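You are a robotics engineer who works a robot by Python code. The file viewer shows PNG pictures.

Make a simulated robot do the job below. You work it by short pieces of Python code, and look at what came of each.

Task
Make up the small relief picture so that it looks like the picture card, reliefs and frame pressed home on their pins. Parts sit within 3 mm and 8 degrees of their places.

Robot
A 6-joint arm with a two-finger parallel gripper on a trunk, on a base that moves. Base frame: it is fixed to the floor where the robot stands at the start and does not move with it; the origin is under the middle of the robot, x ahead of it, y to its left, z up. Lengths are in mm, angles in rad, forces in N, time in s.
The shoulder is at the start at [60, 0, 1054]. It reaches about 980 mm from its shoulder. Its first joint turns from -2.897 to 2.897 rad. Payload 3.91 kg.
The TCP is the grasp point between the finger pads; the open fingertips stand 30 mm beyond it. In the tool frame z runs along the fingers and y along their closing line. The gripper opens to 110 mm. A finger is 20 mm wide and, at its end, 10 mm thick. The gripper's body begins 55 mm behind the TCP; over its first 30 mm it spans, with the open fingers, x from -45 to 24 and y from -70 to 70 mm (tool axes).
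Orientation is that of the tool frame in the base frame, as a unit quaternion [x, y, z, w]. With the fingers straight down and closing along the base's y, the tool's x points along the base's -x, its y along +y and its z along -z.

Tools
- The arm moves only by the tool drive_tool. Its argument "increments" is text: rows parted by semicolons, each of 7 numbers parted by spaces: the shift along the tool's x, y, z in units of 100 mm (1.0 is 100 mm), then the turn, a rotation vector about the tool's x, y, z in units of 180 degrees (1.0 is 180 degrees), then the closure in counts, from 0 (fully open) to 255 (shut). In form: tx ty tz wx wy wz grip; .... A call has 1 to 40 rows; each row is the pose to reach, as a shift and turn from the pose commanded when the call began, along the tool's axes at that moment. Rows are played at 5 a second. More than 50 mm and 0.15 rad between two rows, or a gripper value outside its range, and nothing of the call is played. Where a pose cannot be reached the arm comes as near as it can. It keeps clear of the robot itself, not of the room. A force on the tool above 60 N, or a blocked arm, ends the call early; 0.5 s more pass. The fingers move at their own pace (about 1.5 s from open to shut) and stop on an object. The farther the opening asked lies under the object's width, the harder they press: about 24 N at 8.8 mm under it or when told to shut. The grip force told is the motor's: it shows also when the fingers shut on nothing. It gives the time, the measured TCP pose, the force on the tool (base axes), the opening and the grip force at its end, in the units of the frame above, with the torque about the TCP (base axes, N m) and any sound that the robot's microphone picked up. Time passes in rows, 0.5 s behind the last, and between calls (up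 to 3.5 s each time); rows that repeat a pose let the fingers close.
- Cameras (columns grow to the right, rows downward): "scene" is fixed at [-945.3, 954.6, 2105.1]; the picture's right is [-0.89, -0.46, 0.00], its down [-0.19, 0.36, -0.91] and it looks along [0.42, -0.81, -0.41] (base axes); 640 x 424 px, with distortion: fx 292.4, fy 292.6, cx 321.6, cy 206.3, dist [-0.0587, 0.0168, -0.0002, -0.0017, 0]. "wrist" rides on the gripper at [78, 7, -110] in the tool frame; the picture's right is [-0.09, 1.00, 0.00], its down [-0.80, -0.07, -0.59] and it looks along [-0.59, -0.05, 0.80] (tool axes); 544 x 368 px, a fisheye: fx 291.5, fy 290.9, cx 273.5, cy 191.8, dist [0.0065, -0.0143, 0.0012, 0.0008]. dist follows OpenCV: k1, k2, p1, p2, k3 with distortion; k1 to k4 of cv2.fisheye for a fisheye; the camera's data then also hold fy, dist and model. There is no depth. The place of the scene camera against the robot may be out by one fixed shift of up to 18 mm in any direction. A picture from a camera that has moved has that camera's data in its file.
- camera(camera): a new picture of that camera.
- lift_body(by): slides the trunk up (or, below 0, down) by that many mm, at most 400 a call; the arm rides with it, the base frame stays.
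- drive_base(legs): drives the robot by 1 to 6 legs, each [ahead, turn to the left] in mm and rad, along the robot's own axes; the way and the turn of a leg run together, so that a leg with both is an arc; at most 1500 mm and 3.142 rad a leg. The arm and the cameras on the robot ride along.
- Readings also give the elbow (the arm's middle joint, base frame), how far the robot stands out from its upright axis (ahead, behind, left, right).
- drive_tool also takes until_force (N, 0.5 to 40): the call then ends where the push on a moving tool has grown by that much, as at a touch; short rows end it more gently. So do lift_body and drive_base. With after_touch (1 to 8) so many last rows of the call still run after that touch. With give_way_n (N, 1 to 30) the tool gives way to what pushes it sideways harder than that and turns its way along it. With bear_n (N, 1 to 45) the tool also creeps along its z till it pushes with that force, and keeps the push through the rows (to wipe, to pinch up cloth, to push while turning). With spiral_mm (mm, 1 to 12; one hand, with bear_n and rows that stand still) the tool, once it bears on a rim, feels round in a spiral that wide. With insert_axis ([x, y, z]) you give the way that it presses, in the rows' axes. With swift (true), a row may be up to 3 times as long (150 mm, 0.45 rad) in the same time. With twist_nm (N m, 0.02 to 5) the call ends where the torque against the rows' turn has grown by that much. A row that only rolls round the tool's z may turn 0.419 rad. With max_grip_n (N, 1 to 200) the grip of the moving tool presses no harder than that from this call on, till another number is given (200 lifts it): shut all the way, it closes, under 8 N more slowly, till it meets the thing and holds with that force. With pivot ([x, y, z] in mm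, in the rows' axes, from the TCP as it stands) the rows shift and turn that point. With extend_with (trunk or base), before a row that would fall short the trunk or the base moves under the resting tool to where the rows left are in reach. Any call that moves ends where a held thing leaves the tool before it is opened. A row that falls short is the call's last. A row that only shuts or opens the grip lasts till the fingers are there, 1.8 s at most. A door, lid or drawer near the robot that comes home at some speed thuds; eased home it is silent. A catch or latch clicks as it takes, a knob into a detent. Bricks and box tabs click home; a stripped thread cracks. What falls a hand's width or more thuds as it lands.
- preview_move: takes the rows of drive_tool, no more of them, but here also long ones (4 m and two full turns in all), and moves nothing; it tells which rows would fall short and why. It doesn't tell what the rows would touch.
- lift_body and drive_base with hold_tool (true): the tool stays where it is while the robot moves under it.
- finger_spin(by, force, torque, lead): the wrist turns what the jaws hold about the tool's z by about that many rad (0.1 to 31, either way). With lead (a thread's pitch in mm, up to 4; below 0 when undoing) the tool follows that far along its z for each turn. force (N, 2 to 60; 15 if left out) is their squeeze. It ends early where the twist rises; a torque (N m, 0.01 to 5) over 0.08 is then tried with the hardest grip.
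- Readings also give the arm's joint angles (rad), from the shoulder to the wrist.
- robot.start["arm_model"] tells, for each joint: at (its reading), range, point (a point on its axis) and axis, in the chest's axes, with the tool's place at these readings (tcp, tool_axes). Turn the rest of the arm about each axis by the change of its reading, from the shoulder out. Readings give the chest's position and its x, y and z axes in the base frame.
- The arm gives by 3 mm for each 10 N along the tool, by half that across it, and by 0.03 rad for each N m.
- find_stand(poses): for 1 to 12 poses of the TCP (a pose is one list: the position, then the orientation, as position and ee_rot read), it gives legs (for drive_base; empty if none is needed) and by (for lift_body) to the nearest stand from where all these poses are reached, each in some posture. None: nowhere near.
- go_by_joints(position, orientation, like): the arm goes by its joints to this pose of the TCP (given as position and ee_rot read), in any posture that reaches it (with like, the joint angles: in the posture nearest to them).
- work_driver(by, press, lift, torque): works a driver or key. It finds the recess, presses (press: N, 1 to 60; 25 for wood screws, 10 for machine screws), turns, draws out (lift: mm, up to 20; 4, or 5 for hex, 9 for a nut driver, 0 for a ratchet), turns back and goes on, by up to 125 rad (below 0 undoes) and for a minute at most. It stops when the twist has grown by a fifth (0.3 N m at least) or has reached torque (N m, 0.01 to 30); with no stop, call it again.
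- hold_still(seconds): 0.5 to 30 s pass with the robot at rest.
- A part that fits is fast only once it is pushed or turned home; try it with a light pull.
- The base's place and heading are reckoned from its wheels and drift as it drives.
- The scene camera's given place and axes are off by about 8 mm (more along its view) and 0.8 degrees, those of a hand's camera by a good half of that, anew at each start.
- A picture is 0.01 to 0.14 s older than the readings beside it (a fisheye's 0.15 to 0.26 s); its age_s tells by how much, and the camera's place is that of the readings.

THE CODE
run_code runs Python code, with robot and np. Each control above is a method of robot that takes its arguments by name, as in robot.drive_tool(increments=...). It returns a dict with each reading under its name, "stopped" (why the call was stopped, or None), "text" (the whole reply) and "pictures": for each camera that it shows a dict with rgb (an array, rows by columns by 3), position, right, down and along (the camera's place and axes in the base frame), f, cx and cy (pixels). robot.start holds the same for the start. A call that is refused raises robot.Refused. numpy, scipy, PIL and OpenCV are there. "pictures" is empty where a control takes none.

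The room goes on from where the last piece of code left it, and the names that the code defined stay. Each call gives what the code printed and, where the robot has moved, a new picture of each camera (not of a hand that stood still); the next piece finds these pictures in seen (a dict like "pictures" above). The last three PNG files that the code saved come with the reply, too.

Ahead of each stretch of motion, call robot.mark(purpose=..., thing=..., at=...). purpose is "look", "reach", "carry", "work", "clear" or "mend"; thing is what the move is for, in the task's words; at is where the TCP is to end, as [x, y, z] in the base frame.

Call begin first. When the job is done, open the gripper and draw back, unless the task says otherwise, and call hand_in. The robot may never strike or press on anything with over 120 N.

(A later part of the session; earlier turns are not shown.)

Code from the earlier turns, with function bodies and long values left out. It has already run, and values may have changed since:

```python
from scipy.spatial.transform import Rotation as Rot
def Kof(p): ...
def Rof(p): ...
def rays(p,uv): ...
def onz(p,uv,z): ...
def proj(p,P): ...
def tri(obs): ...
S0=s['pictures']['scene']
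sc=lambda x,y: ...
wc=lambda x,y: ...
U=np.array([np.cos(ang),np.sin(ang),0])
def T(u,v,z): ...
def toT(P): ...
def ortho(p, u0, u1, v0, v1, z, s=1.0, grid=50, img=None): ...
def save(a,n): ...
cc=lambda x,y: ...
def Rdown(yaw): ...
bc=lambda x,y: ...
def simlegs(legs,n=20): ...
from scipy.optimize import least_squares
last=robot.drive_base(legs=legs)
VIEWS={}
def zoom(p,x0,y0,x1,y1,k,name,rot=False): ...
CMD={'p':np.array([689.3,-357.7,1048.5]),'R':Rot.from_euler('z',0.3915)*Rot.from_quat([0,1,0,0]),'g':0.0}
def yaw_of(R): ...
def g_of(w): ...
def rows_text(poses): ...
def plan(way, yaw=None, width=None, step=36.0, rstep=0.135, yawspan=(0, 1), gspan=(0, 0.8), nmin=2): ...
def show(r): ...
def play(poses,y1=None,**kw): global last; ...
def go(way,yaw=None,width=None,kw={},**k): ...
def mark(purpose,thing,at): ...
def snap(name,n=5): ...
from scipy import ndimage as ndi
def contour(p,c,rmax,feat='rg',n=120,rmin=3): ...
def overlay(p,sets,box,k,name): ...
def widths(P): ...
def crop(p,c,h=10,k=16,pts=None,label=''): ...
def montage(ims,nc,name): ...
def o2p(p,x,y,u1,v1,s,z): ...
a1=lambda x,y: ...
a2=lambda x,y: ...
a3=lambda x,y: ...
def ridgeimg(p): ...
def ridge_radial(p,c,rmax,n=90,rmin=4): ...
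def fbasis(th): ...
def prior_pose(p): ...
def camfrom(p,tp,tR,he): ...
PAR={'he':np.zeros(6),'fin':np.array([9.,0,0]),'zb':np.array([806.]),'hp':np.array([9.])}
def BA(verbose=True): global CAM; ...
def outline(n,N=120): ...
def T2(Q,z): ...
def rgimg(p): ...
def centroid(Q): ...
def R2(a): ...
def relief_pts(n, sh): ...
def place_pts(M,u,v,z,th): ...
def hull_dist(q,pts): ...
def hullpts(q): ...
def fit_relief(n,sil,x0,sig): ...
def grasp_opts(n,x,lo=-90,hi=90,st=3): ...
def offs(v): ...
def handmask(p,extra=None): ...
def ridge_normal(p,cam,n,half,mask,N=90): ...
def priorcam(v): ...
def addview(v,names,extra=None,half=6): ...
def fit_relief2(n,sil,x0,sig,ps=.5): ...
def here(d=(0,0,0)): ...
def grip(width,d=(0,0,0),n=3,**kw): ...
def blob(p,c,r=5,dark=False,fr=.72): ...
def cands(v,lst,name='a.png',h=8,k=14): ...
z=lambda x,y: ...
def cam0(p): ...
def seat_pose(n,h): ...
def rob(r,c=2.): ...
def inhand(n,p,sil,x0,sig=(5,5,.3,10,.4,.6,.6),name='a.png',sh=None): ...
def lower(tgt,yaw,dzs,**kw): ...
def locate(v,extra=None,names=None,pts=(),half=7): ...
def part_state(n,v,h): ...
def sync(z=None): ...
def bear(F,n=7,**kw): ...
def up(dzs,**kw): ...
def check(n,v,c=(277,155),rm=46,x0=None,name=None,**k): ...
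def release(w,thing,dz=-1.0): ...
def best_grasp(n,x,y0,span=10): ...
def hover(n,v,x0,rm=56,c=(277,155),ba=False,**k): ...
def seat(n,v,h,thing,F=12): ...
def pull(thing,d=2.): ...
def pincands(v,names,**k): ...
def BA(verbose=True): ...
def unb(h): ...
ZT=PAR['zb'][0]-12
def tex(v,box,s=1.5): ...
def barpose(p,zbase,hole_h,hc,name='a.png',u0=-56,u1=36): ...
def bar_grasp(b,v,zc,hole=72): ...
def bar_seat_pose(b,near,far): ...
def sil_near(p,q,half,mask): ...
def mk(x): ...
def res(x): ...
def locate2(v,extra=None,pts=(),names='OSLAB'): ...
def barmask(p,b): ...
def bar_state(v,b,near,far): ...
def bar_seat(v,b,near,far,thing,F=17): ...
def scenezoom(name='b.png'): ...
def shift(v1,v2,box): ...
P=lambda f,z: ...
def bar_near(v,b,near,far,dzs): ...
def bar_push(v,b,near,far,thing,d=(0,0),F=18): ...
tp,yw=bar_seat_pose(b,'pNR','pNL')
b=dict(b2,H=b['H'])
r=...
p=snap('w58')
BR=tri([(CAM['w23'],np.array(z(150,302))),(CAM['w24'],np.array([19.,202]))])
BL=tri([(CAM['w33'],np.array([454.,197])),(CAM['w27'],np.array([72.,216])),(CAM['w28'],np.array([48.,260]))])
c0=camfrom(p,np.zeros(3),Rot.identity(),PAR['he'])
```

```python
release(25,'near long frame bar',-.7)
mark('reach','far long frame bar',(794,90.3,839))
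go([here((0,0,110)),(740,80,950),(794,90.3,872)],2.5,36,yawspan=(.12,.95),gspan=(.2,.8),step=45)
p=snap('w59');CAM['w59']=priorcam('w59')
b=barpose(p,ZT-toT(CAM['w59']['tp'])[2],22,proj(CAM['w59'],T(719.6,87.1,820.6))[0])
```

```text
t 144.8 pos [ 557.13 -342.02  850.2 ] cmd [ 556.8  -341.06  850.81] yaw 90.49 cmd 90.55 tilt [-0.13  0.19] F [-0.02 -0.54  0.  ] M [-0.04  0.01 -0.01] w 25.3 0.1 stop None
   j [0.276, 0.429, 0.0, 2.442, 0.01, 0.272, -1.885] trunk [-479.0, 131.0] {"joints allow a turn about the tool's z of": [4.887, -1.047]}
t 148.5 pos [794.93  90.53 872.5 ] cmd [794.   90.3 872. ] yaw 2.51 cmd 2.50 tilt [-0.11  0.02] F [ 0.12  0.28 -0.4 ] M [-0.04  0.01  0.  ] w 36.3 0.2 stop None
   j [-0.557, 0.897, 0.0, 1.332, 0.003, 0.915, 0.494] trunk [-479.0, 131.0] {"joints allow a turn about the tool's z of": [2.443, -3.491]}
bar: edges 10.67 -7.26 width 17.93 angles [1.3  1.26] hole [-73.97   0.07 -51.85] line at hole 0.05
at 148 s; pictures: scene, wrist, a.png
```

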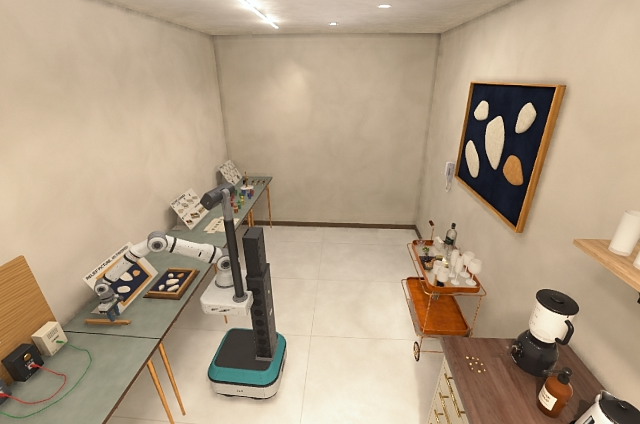

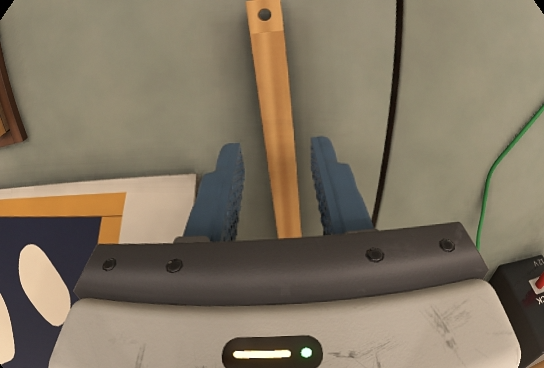

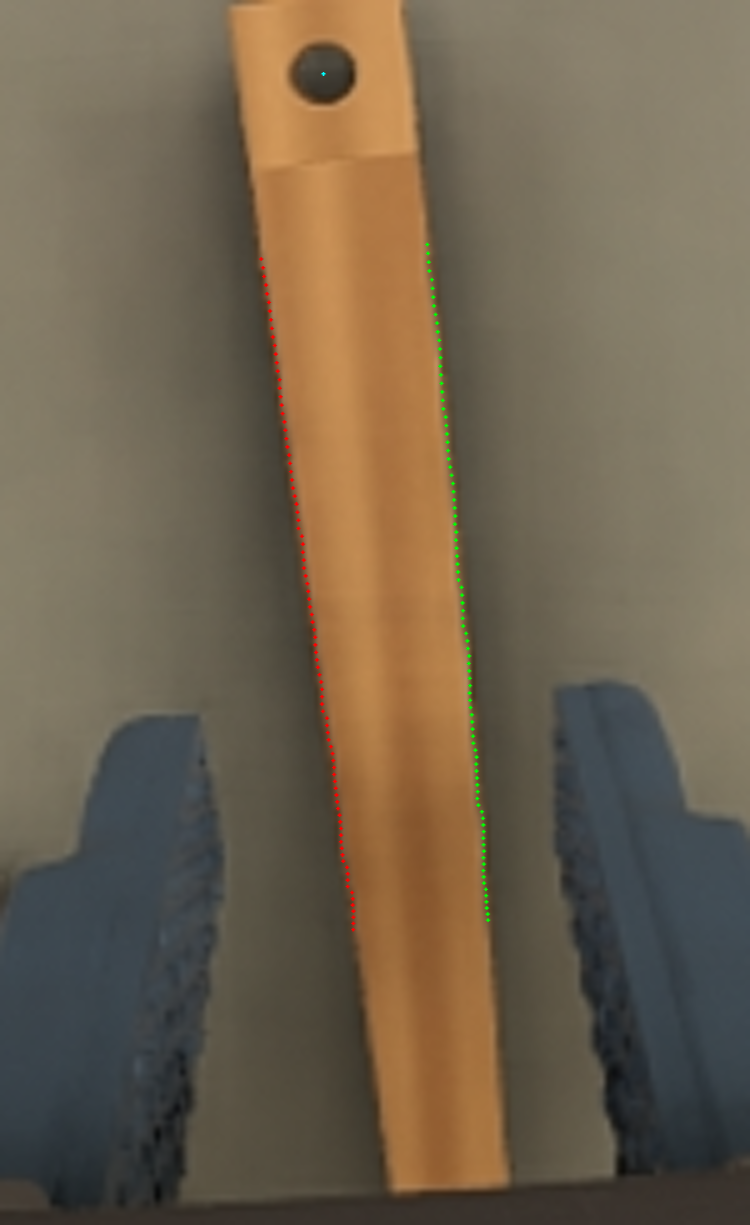

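```python
t,gy=bar_grasp(b,'w59',839,74);print(t,gy)
go([t],gy,28,gspan=(0,.5))
assert np.linalg.norm(last['wrist_force'])<3
grip(0)
p=snap('w60');b=barpose(p,-40,22,(263,15),name=None)
tp,yw=bar_seat_pose(b,'pFL','pFR');print(tp,yw);OFF=np.array([0,-1,0])
card=np.array([[822+.56*(zz-802),vv,zz] for zz in np.arange(800,1075,8) for vv in np.arange(-395,39,8)])
from scipy.spatial import cKDTree
kd=cKDTree(card)
body=np.array([[x_,y_,z_] for x_ in np.linspace(-195,84,15) for y_ in (-9,9) for z_ in (18,40)]+[[x_,y_,z_] for x_ in (-45,24) for y_ in (-70,0,70) for z_ in (-55,-85,-130)])
def clear(poses): return np.array([kd.query(toT(R.apply(body)+P))[0].min() for P,R,g in poses])
way=[here((0,0,120)),(570,140,950),(620,-90,950),tp+OFF+[-10,0,100],tp+OFF+[0,0,22]]
poses,y1=plan(way,yw,yawspan=(.3,.85),step=38)
print(len(poses),clear(poses));print(np.array([toT(P) for P,_,_ in poses]).T)
print(robot.preview_move(increments=rows_text(poses))['text'])
```

```text
[793.95  92.   839.  ] 3.7814318039804773
t 149.2 pos [793.87  93.61 838.8 ] cmd [793.95  92.   839.  ] yaw 3.57 cmd 3.78 tilt [-0.34  0.06] F [ 0.48 -0.65 -0.3 ] M [-0.03 -0.01  0.  ] w 28.2 0.0 stop None
   j [-0.56, 0.948, 0.0, 1.328, 0.003, 0.867, 0.476] trunk [-479.0, 131.0] {"joints allow a turn about the tool's z of": [2.443, -3.491]}
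t 150.4 pos [793.92  93.48 838.9 ] cmd [793.95  92.   839.  ] yaw 3.57 cmd 3.78 tilt [-0.34  0.06] F [ 0.77 -0.23 -0.6 ] M [0.03 0.04 0.03] w 17.1 24.2 stop None
   j [-0.56, 0.948, 0.0, 1.328, 0.003, 0.867, 0.476] trunk [-479.0, 131.0] {'mean force': [0.09, 0.03, 0.28], "joints allow a turn about the tool's z of": [2.443, -3.491]}
bar: edges 9.03 -8.79 width 17.81 angles [-0.23 -0.38] hole [-74.36   0.57 -18.  ] line at hole 0.51
[ 758.01 -229.    850.63] -89.10045358383674
24 [ 31.45  44.24  52.85  53.98  52.91  48.94  40.44  13.62   9.61  20.91  31.18  40.74  49.89  59.67  69.64  79.78  90.04 100.07 109.47 105.69  89.68
  72.04  60.56  55.69]
[[ 793.4   788.86  777.24  760.91  741.96  722.1   702.93  686.24  673.57  665.51  661.71  661.41  663.88  668.58  675.08  683.1   692.41  702.84
   714.25  726.47  739.13  750.96  756.54  758.01]
 [  92.11   92.83   93.84   93.65   91.04   84.99   74.64   59.64   40.65   19.05   -3.77  -26.94  -49.96  -72.62  -94.78 -116.38 -137.35 -157.62
  -177.04 -195.36 -211.92 -224.88 -229.44 -230.  ]
 [ 848.25  866.17  886.1   902.48  915.52  925.74  933.51  939.08  942.7   944.72  945.55  945.5   944.75  943.4   941.46  938.9   935.62  931.42
   926.    918.78  908.7   893.75  880.18  872.63]]
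every row is in reach
at 150 s; pictures: scene, wrist
```

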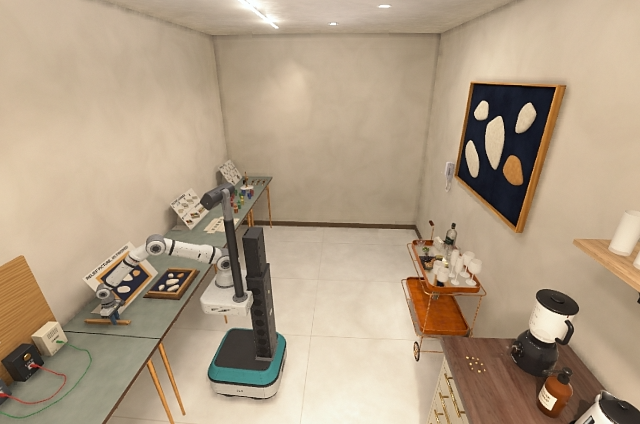

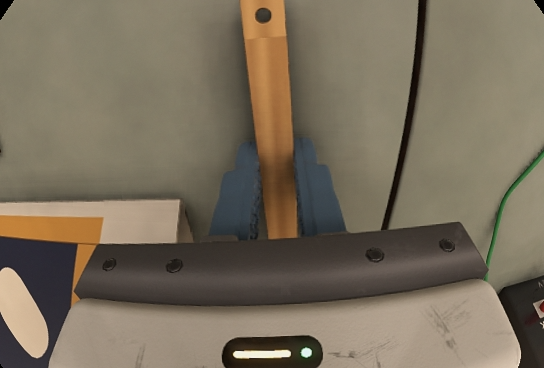

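```python
way=[here((0,0,120)),(490,190,950),(590,-80,950),tp+OFF+[-10,0,100],tp+OFF+[0,0,20]]
poses,y1=plan(way,-89.35,yawspan=(.33,.88),step=38)
cl=clear(poses);print(len(poses),cl);assert cl[2:].min()>35
mark('carry','far long frame bar',tp)
play(poses,y1)
p=snap('w61');b2=barpose(p,-40,22,(263,15),name=None);b=dict(b2,H=b['H'])
locate2('w61',barmask(p,b));bar_state('w61',b,'pFL','pFR');print(proj(CAM['w61'],T(*PAR['p_pFL'])))
zoom(p,215,0,315,60,12,'a.png')
```

```text
24 [ 32.21  47.78  56.71  61.57  64.29  64.04  59.86  51.79  38.74  48.71  56.81  62.71  67.89  73.36  78.9   85.04  91.6   98.23 104.5  110.02  93.88
  73.6   60.35  54.83]
t 155.6 pos [ 757.69 -228.59  870.2 ] cmd [ 758.01 -230.    870.63] yaw -89.42 cmd -89.35 tilt [-0.03 -0.16] F [-0.44  0.74  1.1 ] M [-0.23  0.03 -0.09] w 17.1 23.9 stop None
   j [-0.047, 0.651, 0.0, 1.85, -0.007, 0.644, 1.595] trunk [-479.0, 131.0] {"joints allow a turn about the tool's z of": [1.396, -4.538]}
bar: edges 8.91 -8.91 width 17.83 angles [-0.25 -0.34] hole [-74.37   0.21 -18.  ] line at hole 0.38
w61 seen at [ 757.88 -230.21  871.38] yaw -89.49 tilt [-0.11 -0.09] {'L': 60, 'A': 60, 'B': 31} rms 0.31 sd [0.18 0.29 0.44 2.89 2.56 1.66]
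pFL hole off by [ 0.29 -1.27 20.63]
pFR hole off by [-1.42 -1.28 21.05]
[[263.7   11.49]]
at 156 s; pictures: scene, wrist, a.png
```

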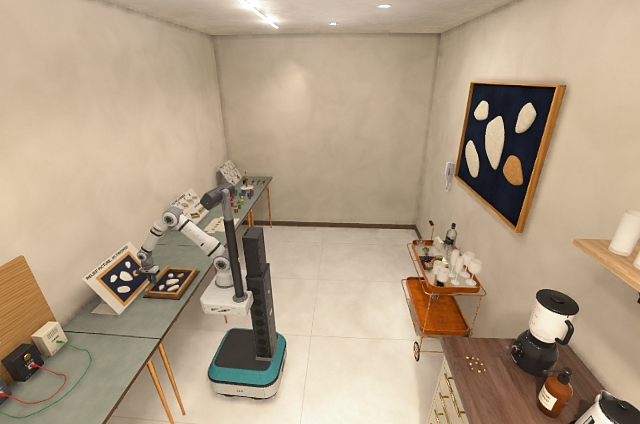

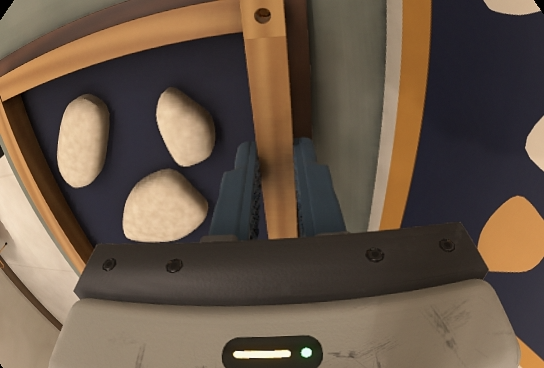

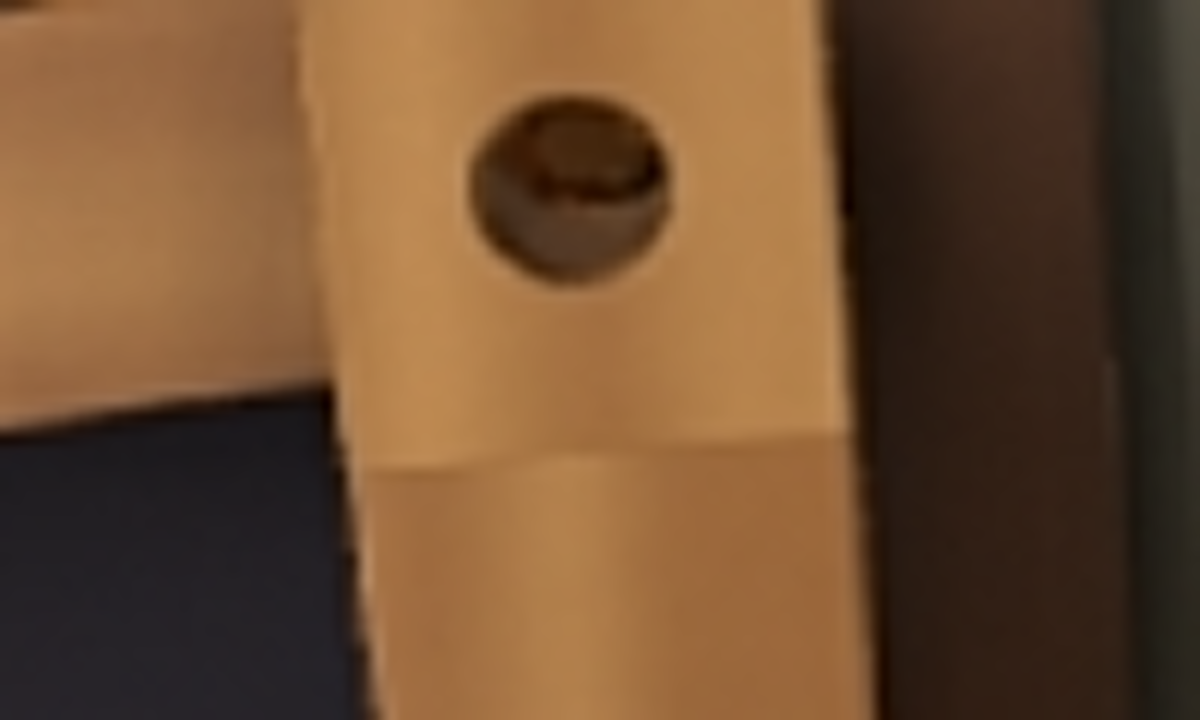

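```python
b['H']=toT(onz(cam0(p),(262.2,15.3),-18)[0]);print(b['H'])
locate2('w61',barmask(p,b),pts=[('pFL',(263.7,11.5))]);bar_state('w61',b,'pFL','pFR')
bb=dict(b,H=b['H']+[0,-.2,0])
bar_near('w61',bb,'pFL','pFR',[22,20,17,14.5])
p=snap('w62');b2=barpose(p,-40,22,(263,15),name=None);b=dict(b2,H=b['H'])
locate2('w62',barmask(p,b));bar_state('w62',b,'pFL','pFR');print(proj(CAM['w62'],T(*PAR['p_pFL'])))
zoom(p,215,0,315,60,12,'a.png')
```

```text
[-74.27   0.32 -18.  ]
w61 seen at [ 757.88 -230.21  871.37] yaw -89.49 tilt [-0.12 -0.09] {'L': 60, 'A': 60, 'B': 31} rms 0.30 sd [0.15 0.2  0.37 2.85 2.37 1.12]
pFL hole off by [ 0.04 -1.35 20.62]
pFR hole off by [-1.67 -1.36 21.05]
t 156.6 pos [ 758.79 -227.32  864.  ] cmd [ 758.58 -228.71  864.38] yaw -89.26 cmd -88.97 tilt [-0.03  0.25] F [ 0.76 -0.   -0.7 ] M [0.04 0.02 0.03] w 17.1 23.7 stop None
   j [-0.047, 0.661, 0.0, 1.85, 0.009, 0.628, 1.581] trunk [-479.0, 131.0] {"joints allow a turn about the tool's z of": [1.396, -4.538]}
bar: edges 8.93 -8.9 width 17.83 angles [-0.28 -0.45] hole [-74.41   0.4  -18.  ] line at hole 0.48
w62 seen at [ 759.15 -228.6   864.49] yaw -89.38 tilt [0.04 0.2 ] {'L': 60, 'A': 60, 'B': 29} rms 0.32 sd [0.17 0.28 0.43 2.88 2.52 1.69]
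pFL hole off by [ 1.28  0.46 14.12]
pFR hole off by [-0.26  0.45 13.22]
[[260.92  15.5 ]]
at 157 s; pictures: scene, wrist, a.png
```

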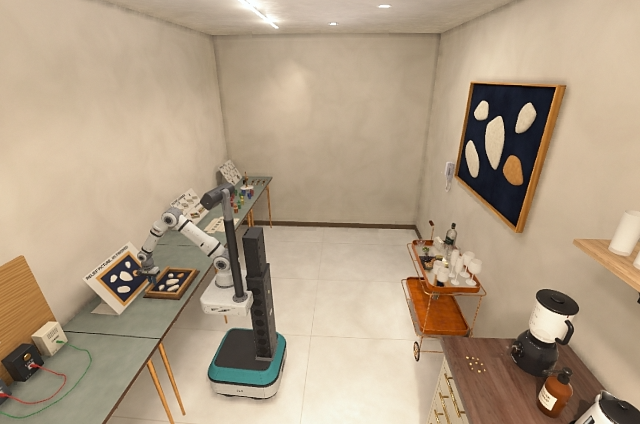

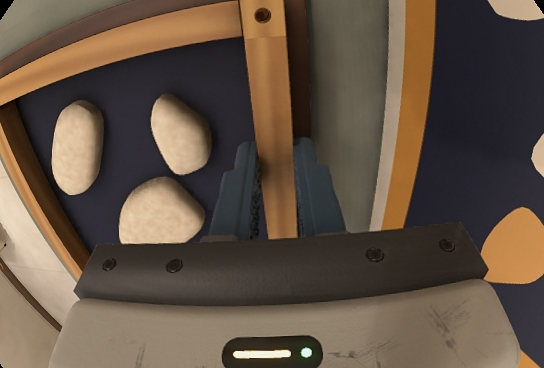

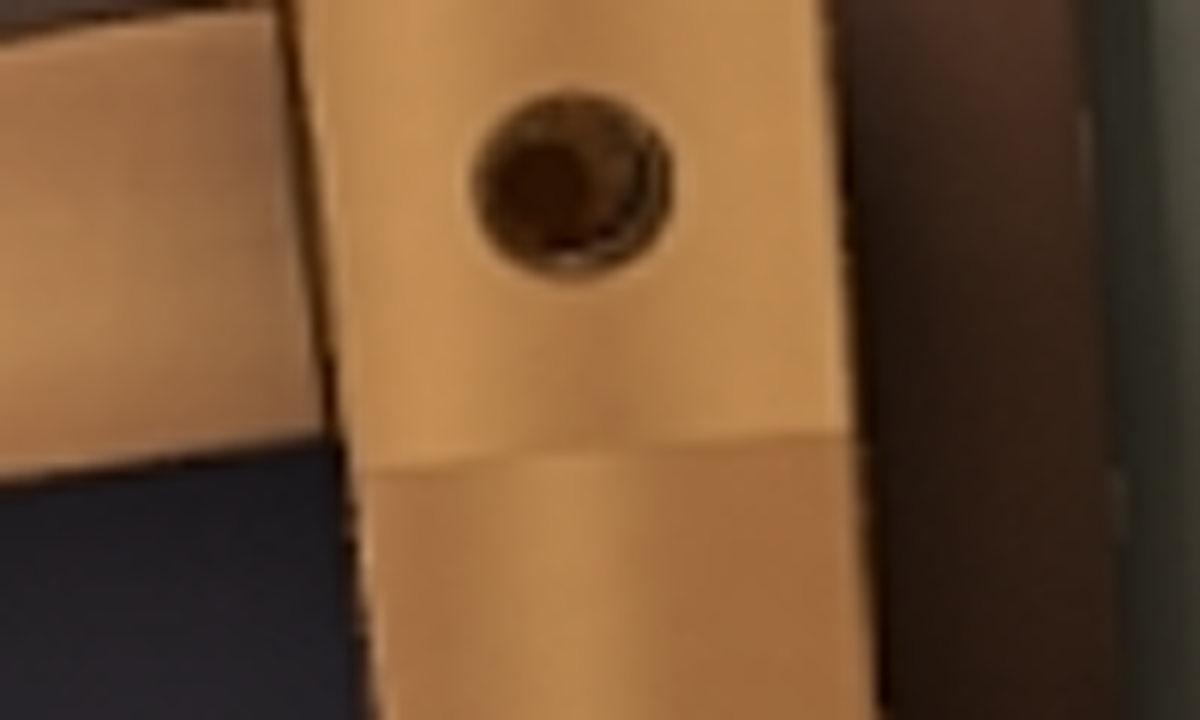

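```python
mark('work','press the far long frame bar home on its pins',tp)
r=lower(here((-.5,-.3,0)),np.degrees(CMD['yaw'])+.22,[-1,-2.5,-4,-6,-8,-10.5],until_force=4)
if r['stopped']: sync()
elif np.abs(r['wrist_torque']).max()<.22:
    r=up([-1.5,-3,-4.5,-6,-7.5,-9,-10.5,-12,-13.5,-15],until_force=18);sync()
    if r.get('heard')=='snap':
        snap('w63a');pull('far long frame bar',1.1)
p=snap('w63');p['nocmd']=True
locate2('w63',barmask(p,b));b2=barpose(p,-40,22,(263,15),name=None);b=dict(b2,H=b['H']);bar_state('w63',b,'pFL','pFR');zoom(p,215,0,315,60,12,'a.png')
```

```text
t 158.1 pos [ 758.29 -227.21  860.5 ] cmd [ 758.08 -229.01  853.88] yaw -88.75 cmd -88.75 tilt [-0.06  0.1 ] F [-1.41 -0.48  0.6 ] M [-0.15  0.03 -0.06] w 17.1 23.8 stop stopped in row 5: the force on the tool changed by as much as was asked; the commanded pose now lies on the row's line, as far along as the tool got
   j [-0.047, 0.67, 0.0, 1.852, 0.0, 0.62, 1.578] trunk [-479.0, 131.0] {"joints allow a turn about the tool's z of": [1.396, -4.538], 'stopped in row 5': "the force on the tool changed by as much as was asked; the commanded pose now lies on the row's line, as far along as the tool got"}
w63 seen at [ 758.67 -229.21  858.45] yaw -88.93 tilt [0.01 0.08] {'L': 60, 'A': 60, 'B': 29} rms 0.33 sd [0.16 0.27 0.42 2.84 2.46 1.67]
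bar: edges 8.94 -8.9 width 17.84 angles [-0.26 -0.41] hole [-74.39   0.36 -18.  ] line at hole 0.45
pFL hole off by [ 0.21 -0.24  7.92]
pFR hole off by [ 0.81 -0.23  7.57]
at 158 s; pictures: scene, wrist, a.png
```

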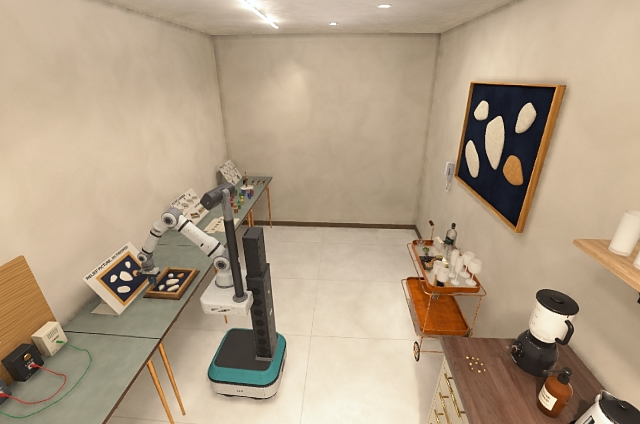

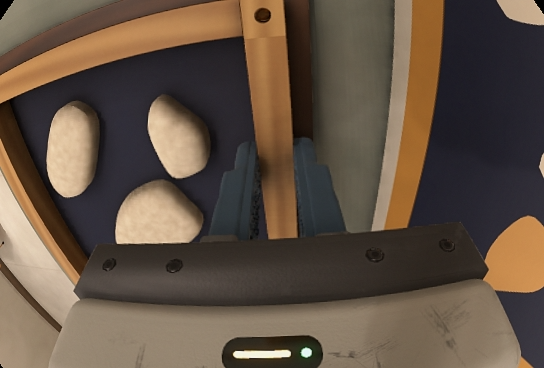

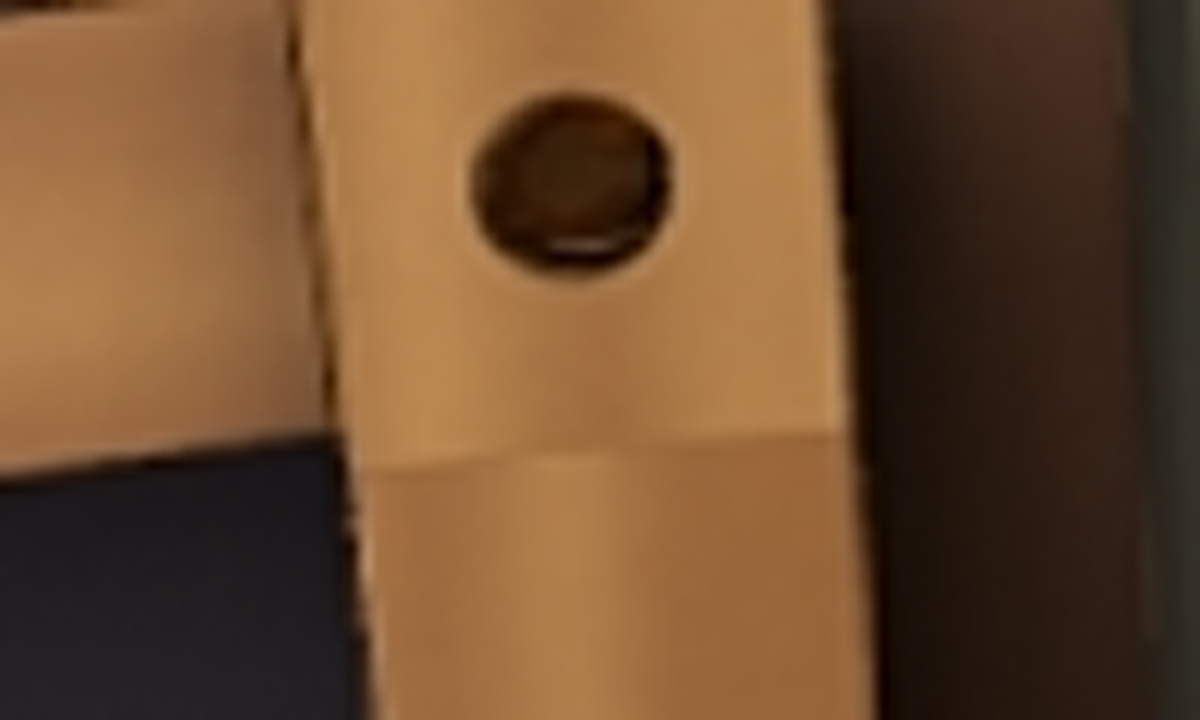

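```python
sync(858.3)
mark('mend','far long frame bar: slide its right hole onto the pin',here((-.5,0,-4)))
r=lower(here((-.45,.1,0)),np.degrees(CMD['yaw'])-.28,[.7,0,-1.5,-3,-4.5],until_force=4)
if r['stopped']: sync()
elif np.abs(r['wrist_torque']).max()<.25:
    mark('work','press the far long frame bar home on its pins',tp)
    r=up([-1.5,-3,-4.5,-6,-7.5,-9,-10.5,-12,-13.5,-15],until_force=18);sync()
    if r.get('heard')=='snap':
        snap('w64a');pull('far long frame bar',1.1)
p=snap('w64');p['nocmd']=True
locate2('w64',barmask(p,b));b2=barpose(p,-40,22,(263,15),name=None);b=dict(b2,H=b['H']);bar_state('w64',b,'pFL','pFR');zoom(p,215,0,315,60,12,'a.png')
```

```text
t 159.6 pos [ 758.4  -228.46  855.9 ] cmd [ 757.63 -228.91  853.8 ] yaw -88.91 cmd -89.03 tilt [-0.09 -0.48] F [-0.04  0.67  0.5 ] M [-0.26 -0.01 -0.01] w 17.1 24.0 stop None
   j [-0.052, 0.675, 0.0, 1.855, -0.012, 0.611, 1.595] trunk [-479.0, 131.0] {"joints allow a turn about the tool's z of": [1.396, -4.538]}
t 161.6 pos [ 757.87 -227.68  853.4 ] cmd [ 757.63 -228.91  838.8 ] yaw -88.91 cmd -89.03 tilt [ 0.06 -0.1 ] F [-0.92  0.4   0.7 ] M [0.02 0.01 0.  ] w 17.1 23.8 stop stopped in row 7: the force on the tool changed by as much as was asked; the commanded pose now lies on the row's line, as far along as the tool got
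   j [-0.049, 0.675, 0.0, 1.857, -0.003, 0.606, 1.587] trunk [-479.0, 131.0] {"joints allow a turn about the tool's z of": [1.396, -4.538], 'stopped in row 7': "the force on the tool changed by as much as was asked; the commanded pose now lies on the row's line, as far along as the tool got"}
w64 seen at [ 757.94 -228.7   853.69] yaw -88.97 tilt [ 0.13 -0.11] {'L': 60, 'A': 58, 'B': 27} rms 0.34 sd [0.15 0.26 0.41 2.85 2.44 1.68]
bar: edges 8.94 -8.91 width 17.85 angles [-0.11 -0.41] hole [-74.54   0.07 -18.  ] line at hole 0.35
pFL hole off by [-0.39  0.14  2.92]
pFR hole off by [0.38 0.15 3.42]
at 162 s; pictures: scene, wrist, a.png
```

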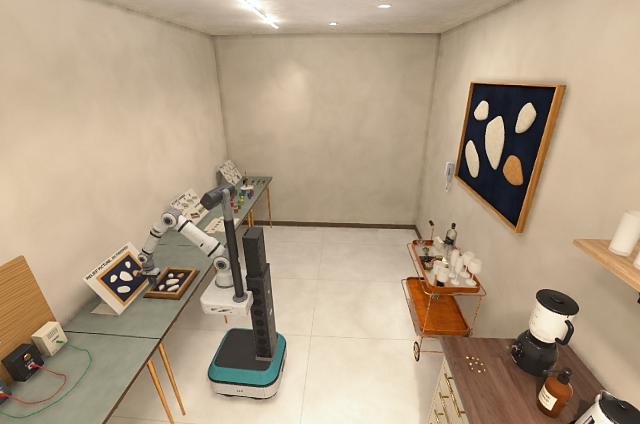

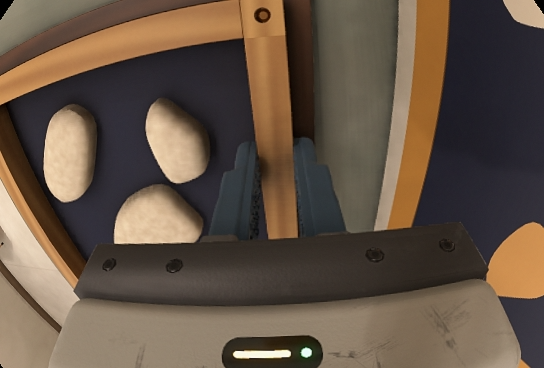

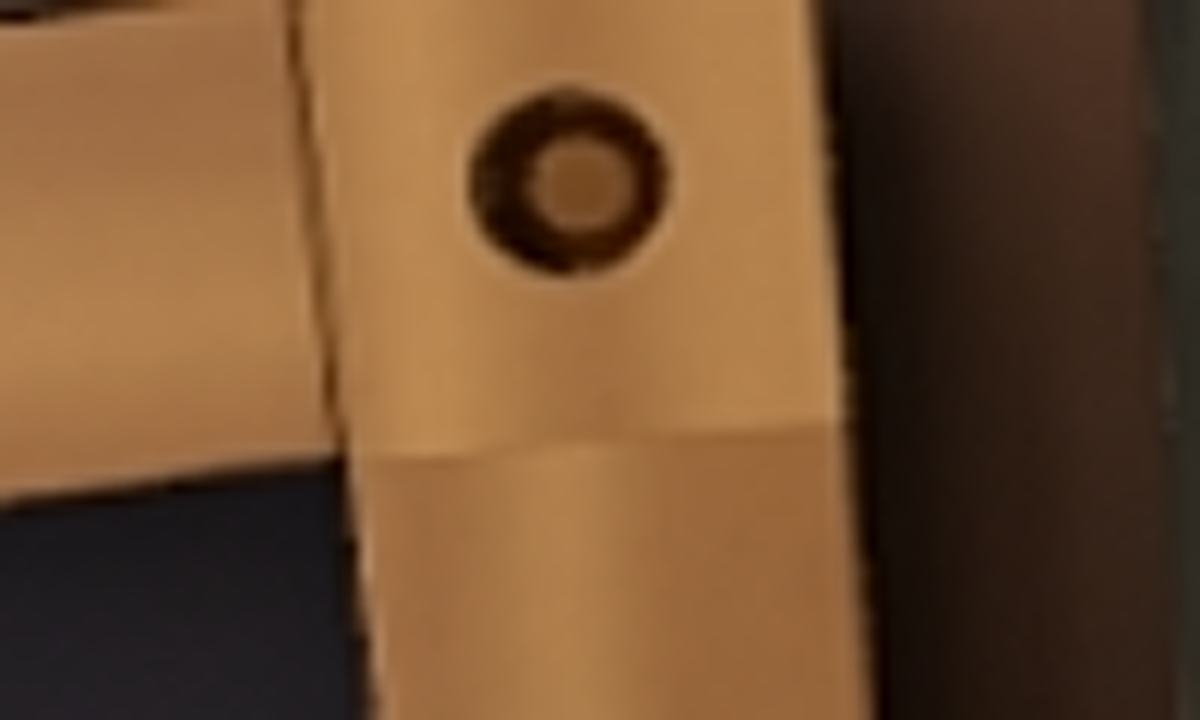

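```python
def edge_u(v,u0,u1,v0,v1,zz,sign,feat):
    im=VIEWS[v]['rgb'].astype(np.float32);F=feat(im);s=8
    o=ndi.gaussian_filter(ortho(CAM[v],u0,u1,v0,v1,zz,s,grid=0,img=F),(2,12));g=np.gradient(o,axis=0)*sign
    cols=np.arange(8,o.shape[1]-8,16);vs=v1-(cols+.5)/s;us=u1-(np.argmax(g[:,cols],0)+.5)/s
    x=least_squares(lambda x:x[0]-x[1]*(vs+230)-us,[np.median(us),0],loss='cauchy',f_scale=.15)
    return 'u(-230)=%.2f ang %.2f mad %.2f'%(x.x[0],np.degrees(x.x[1]),np.median(np.abs(x.fun)))
G=lambda im:im[...,1]
for v,v0,v1 in (('w64',-215,-150),('w63',-215,-150),('w62',-220,-150),('w61',-220,-150),('w29',-300,-150),('w30',-280,-150),('w32',-270,-150),('w6',-320,-150)):
    print(v,'holder',edge_u(v,773,786,v0,v1,806.6,-1,G),'| card frame',edge_u(v,828,846,-270,-160,819,-1,lambda im:im[...,0]-im[...,2]))
for v in ('w57','w54'): print(v,'near holder',edge_u(v,526,541,-415,-350,806.6,1,G))
print('near',edge_u('w18',526,541,-415,-290,806.6,1,G),edge_u('w29',526,541,-300,-160,806.6,1,G))
pp=VIEWS['w57'];bb=barpose(pp,-39.3,22,(263,15),name=None);locate2('w57',barmask(pp,bb),pts=[('pNR',(260.9,14.0))]);bar_state('w57',bb,'pNR','pNL')
montage([ortho(CAM[v],735,850,-310,-130,819,5,grid=10) for v in ('w64','w30')],1,'a.png');scenezoom()
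```

```text
w64 holder u(-230)=781.17 ang 0.53 mad 0.43 | card frame u(-230)=833.03 ang 0.33 mad 0.03
w63 holder u(-230)=781.03 ang 0.67 mad 0.11 | card frame u(-230)=833.39 ang 0.36 mad 0.04
w62 holder u(-230)=785.75 ang 1.48 mad 0.20 | card frame u(-230)=833.63 ang 0.45 mad 0.03
w61 holder u(-230)=785.14 ang 0.98 mad 0.10 | card frame u(-230)=833.35 ang 0.49 mad 0.03
w29 holder u(-230)=780.75 ang 0.58 mad 0.08 | card frame u(-230)=832.07 ang 0.53 mad 0.04
w30 holder u(-230)=780.81 ang 0.58 mad 0.05 | card frame u(-230)=831.53 ang 0.49 mad 0.04
w32 holder u(-230)=780.48 ang 0.64 mad 0.05 | card frame u(-230)=830.47 ang 0.56 mad 0.04
w6 holder u(-230)=781.33 ang 0.56 mad 0.05 | card frame u(-230)=832.29 ang 0.50 mad 0.04
w57 near holder u(-230)=530.31 ang 0.32 mad 0.04
w54 near holder u(-230)=529.94 ang 0.79 mad 0.04
near u(-230)=530.50 ang 0.89 mad 0.09 u(-230)=530.35 ang 0.68 mad 0.04
bar: edges 8.98 -8.9 width 17.89 angles [0.08 0.18] hole [-74.92  -0.11 -17.3 ] line at hole -0.13
w57 seen at [ 555.82 -340.7   849.74] yaw 90.43 tilt [-0.06 -0.31] {'O': 60, 'S': 60, 'B': 32} rms 0.32 sd [0.15 0.26 0.42 3.03 2.24 1.56]
pNR hole off by [-0.64 -0.57  0.21]
pNL hole off by [-0.09 -0.57 -1.17]
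at 162 s; pictures: a.png, b.png
```

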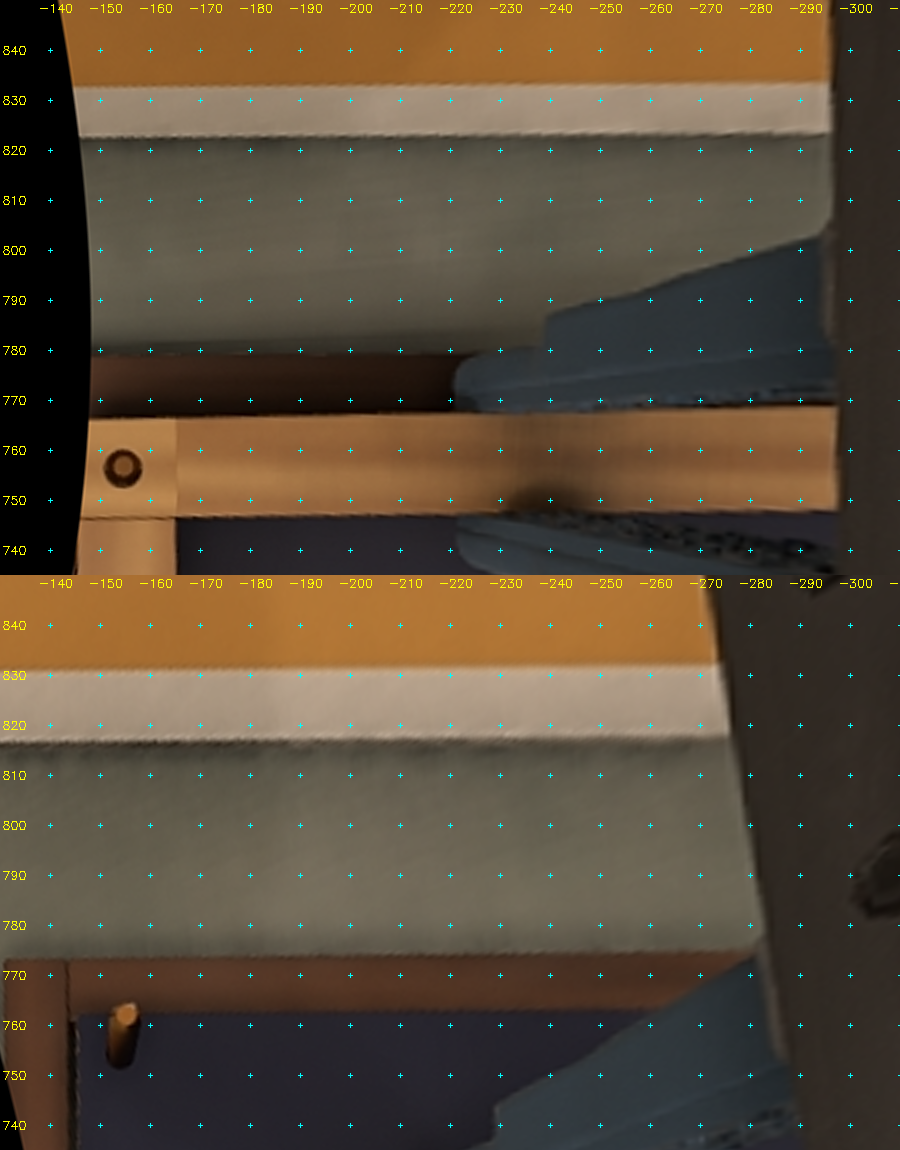

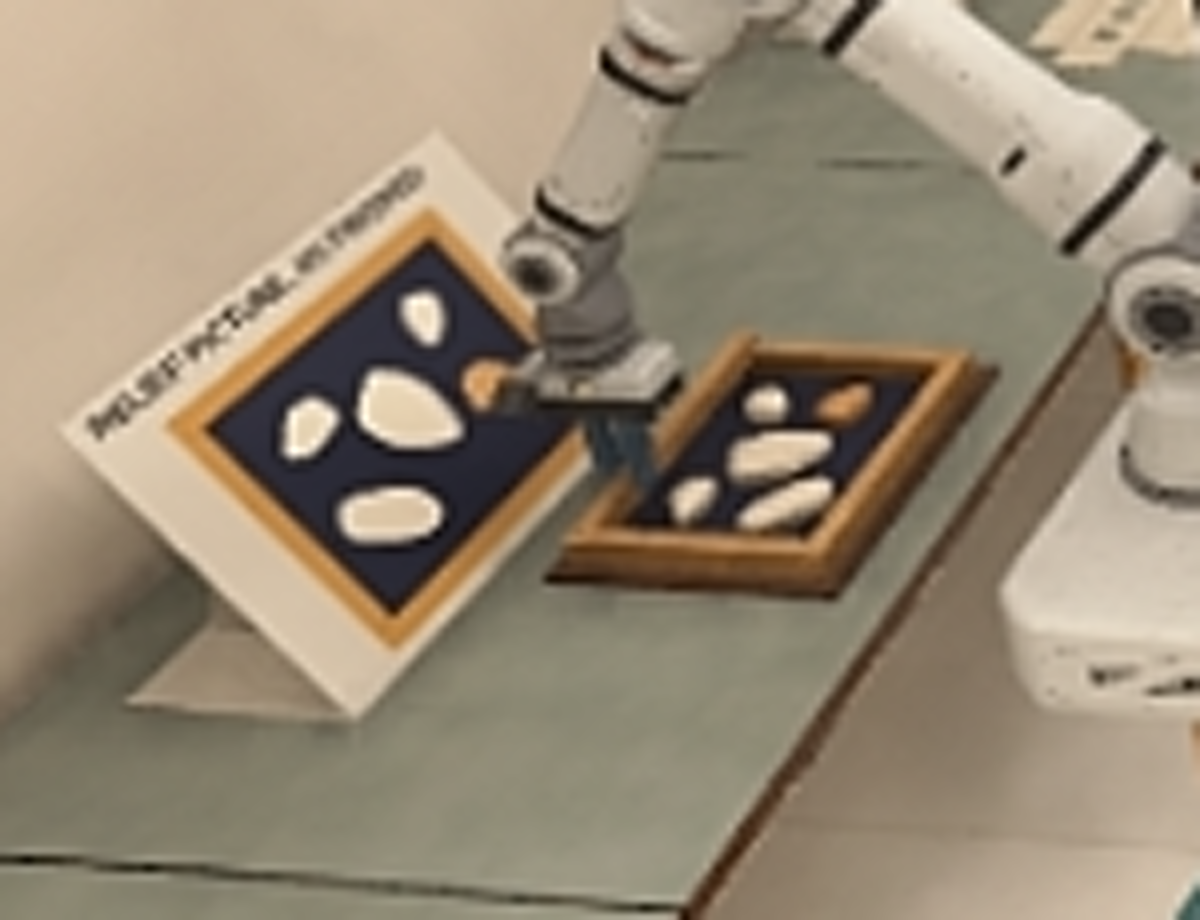

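```python
mark('mend','far long frame bar: swing its right hole onto the pin',here((-.3,0,0)))
r=lower(here((-.2,0,0)),np.degrees(CMD['yaw'])-.5,[.4,.4])
p=snap('w65');p['nocmd']=True
locate2('w65',barmask(p,b));b2=barpose(p,-40.7,22,(263,15),name=None);b=dict(b2,H=b['H']);bar_state('w65',b,'pFL','pFR')
print(edge_u('w65',828,846,-270,-160,819,-1,lambda im:im[...,0]-im[...,2]));zoom(p,215,0,315,60,12,'a.png')
```

```text
t 162.0 pos [ 757.87 -227.68  853.4 ] cmd [ 757.43 -228.91  853.59] yaw -89.26 cmd -89.53 tilt [ 0.06 -0.1 ] F [-0.14  0.17  0.1 ] M [ 0.11 -0.    0.05] w 17.1 24.4 stop None
   j [-0.049, 0.677, 0.0, 1.857, -0.003, 0.607, 1.593] trunk [-479.0, 131.0] {"joints allow a turn about the tool's z of": [1.396, -4.538]}
w65 seen at [ 757.88 -228.67  853.72] yaw -89.34 tilt [ 0.09 -0.1 ] {'L': 60, 'A': 57, 'B': 27} rms 0.34 sd [0.15 0.27 0.41 2.85 2.45 1.68]
bar: edges 8.95 -8.98 width 17.93 angles [-0.14 -0.39] hole [-74.52   0.19 -18.7 ] line at hole 0.32
pFL hole off by [-0.    0.17  2.26]
pFR hole off by [-0.89  0.17  2.72]
u(-230)=833.09 ang 0.34 mad 0.03
at 162 s; pictures: scene, wrist, a.png
```

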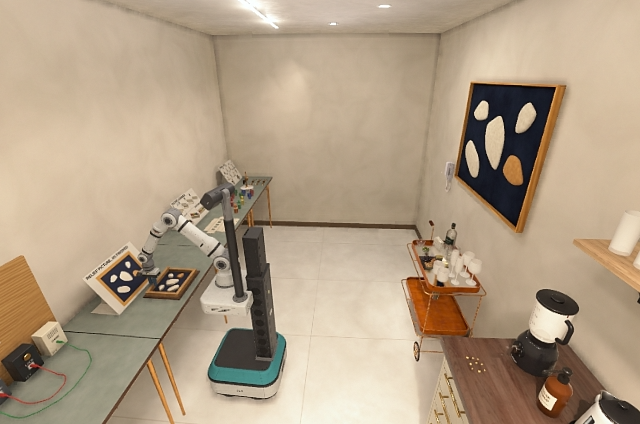

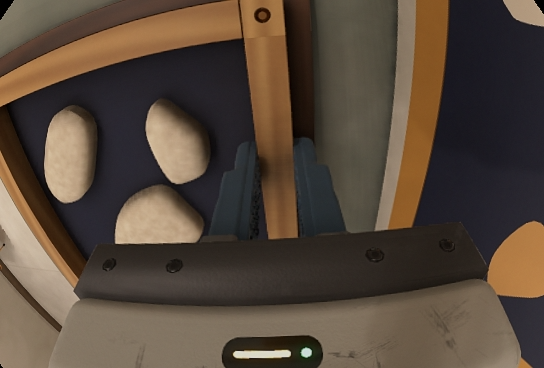

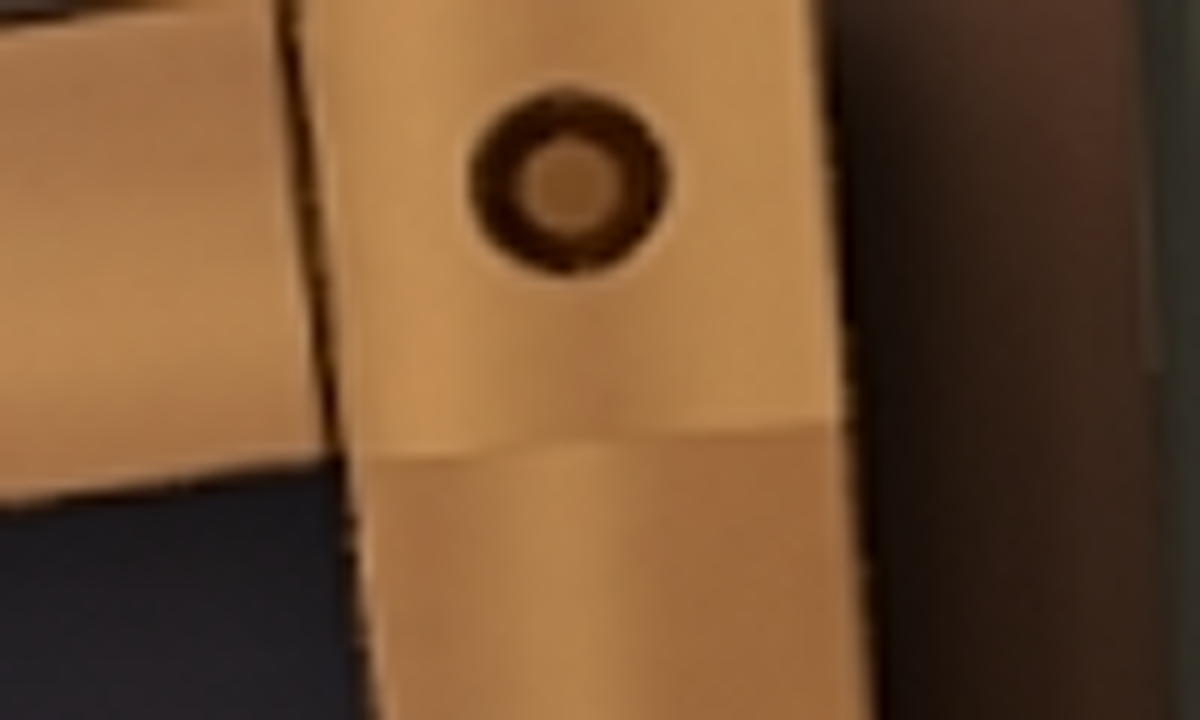

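```python
mark('work','press the far long frame bar home on its pins',tp)
R=CMD['R']
r=play([(T(*here((0,-.3*a,d))),Rot.from_rotvec(U*np.radians(a))*R,255) for d,a in ((-.8,.5),(-1.6,1.),(-2.6,1.4),(-4,1.4),(-5.5,1.4),(-7,1.4),(-8.5,1.4),(-10,1.4),(-11.5,1.4),(-13,1.4),(-14.5,1.4))],until_force=18);sync()
if r.get('heard')=='snap':
    snap('w66a');pull('far long frame bar',1.1)
p=snap('w66');p['nocmd']=True
locate2('w66',barmask(p,b));zoom(p,215,0,315,60,12,'a.png');scenezoom()
if 'w66a' in VIEWS: print(shift('w66a','w66',(30,90,210,200)))
```

```text
t 164.2 pos [ 757.98 -228.17  852.9 ] cmd [ 757.43 -229.33  839.09] yaw -89.42 cmd -89.53 tilt [-0.12  1.43] F [ 0.29 -0.34  0.6 ] M [0.1  0.01 0.02] w 17.1 24.1 stop stopped in row 8: the force on the tool changed by as much as was asked; the commanded pose now lies on the row's line, as far along as the tool got
   j [-0.037, 0.679, 0.0, 1.855, 0.045, 0.609, 1.541] trunk [-479.0, 131.0] {"joints allow a turn about the tool's z of": [1.396, -4.538], 'stopped in row 8': "the force on the tool changed by as much as was asked; the commanded pose now lies on the row's line, as far along as the tool got"}
w66 seen at [ 758.03 -228.95  853.23] yaw -89.43 tilt [-0.05  1.49] {'L': 60, 'A': 60, 'B': 26} rms 0.34 sd [0.15 0.25 0.41 2.89 2.46 1.68]
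at 164 s; pictures: scene, wrist, a.png, b.png
```

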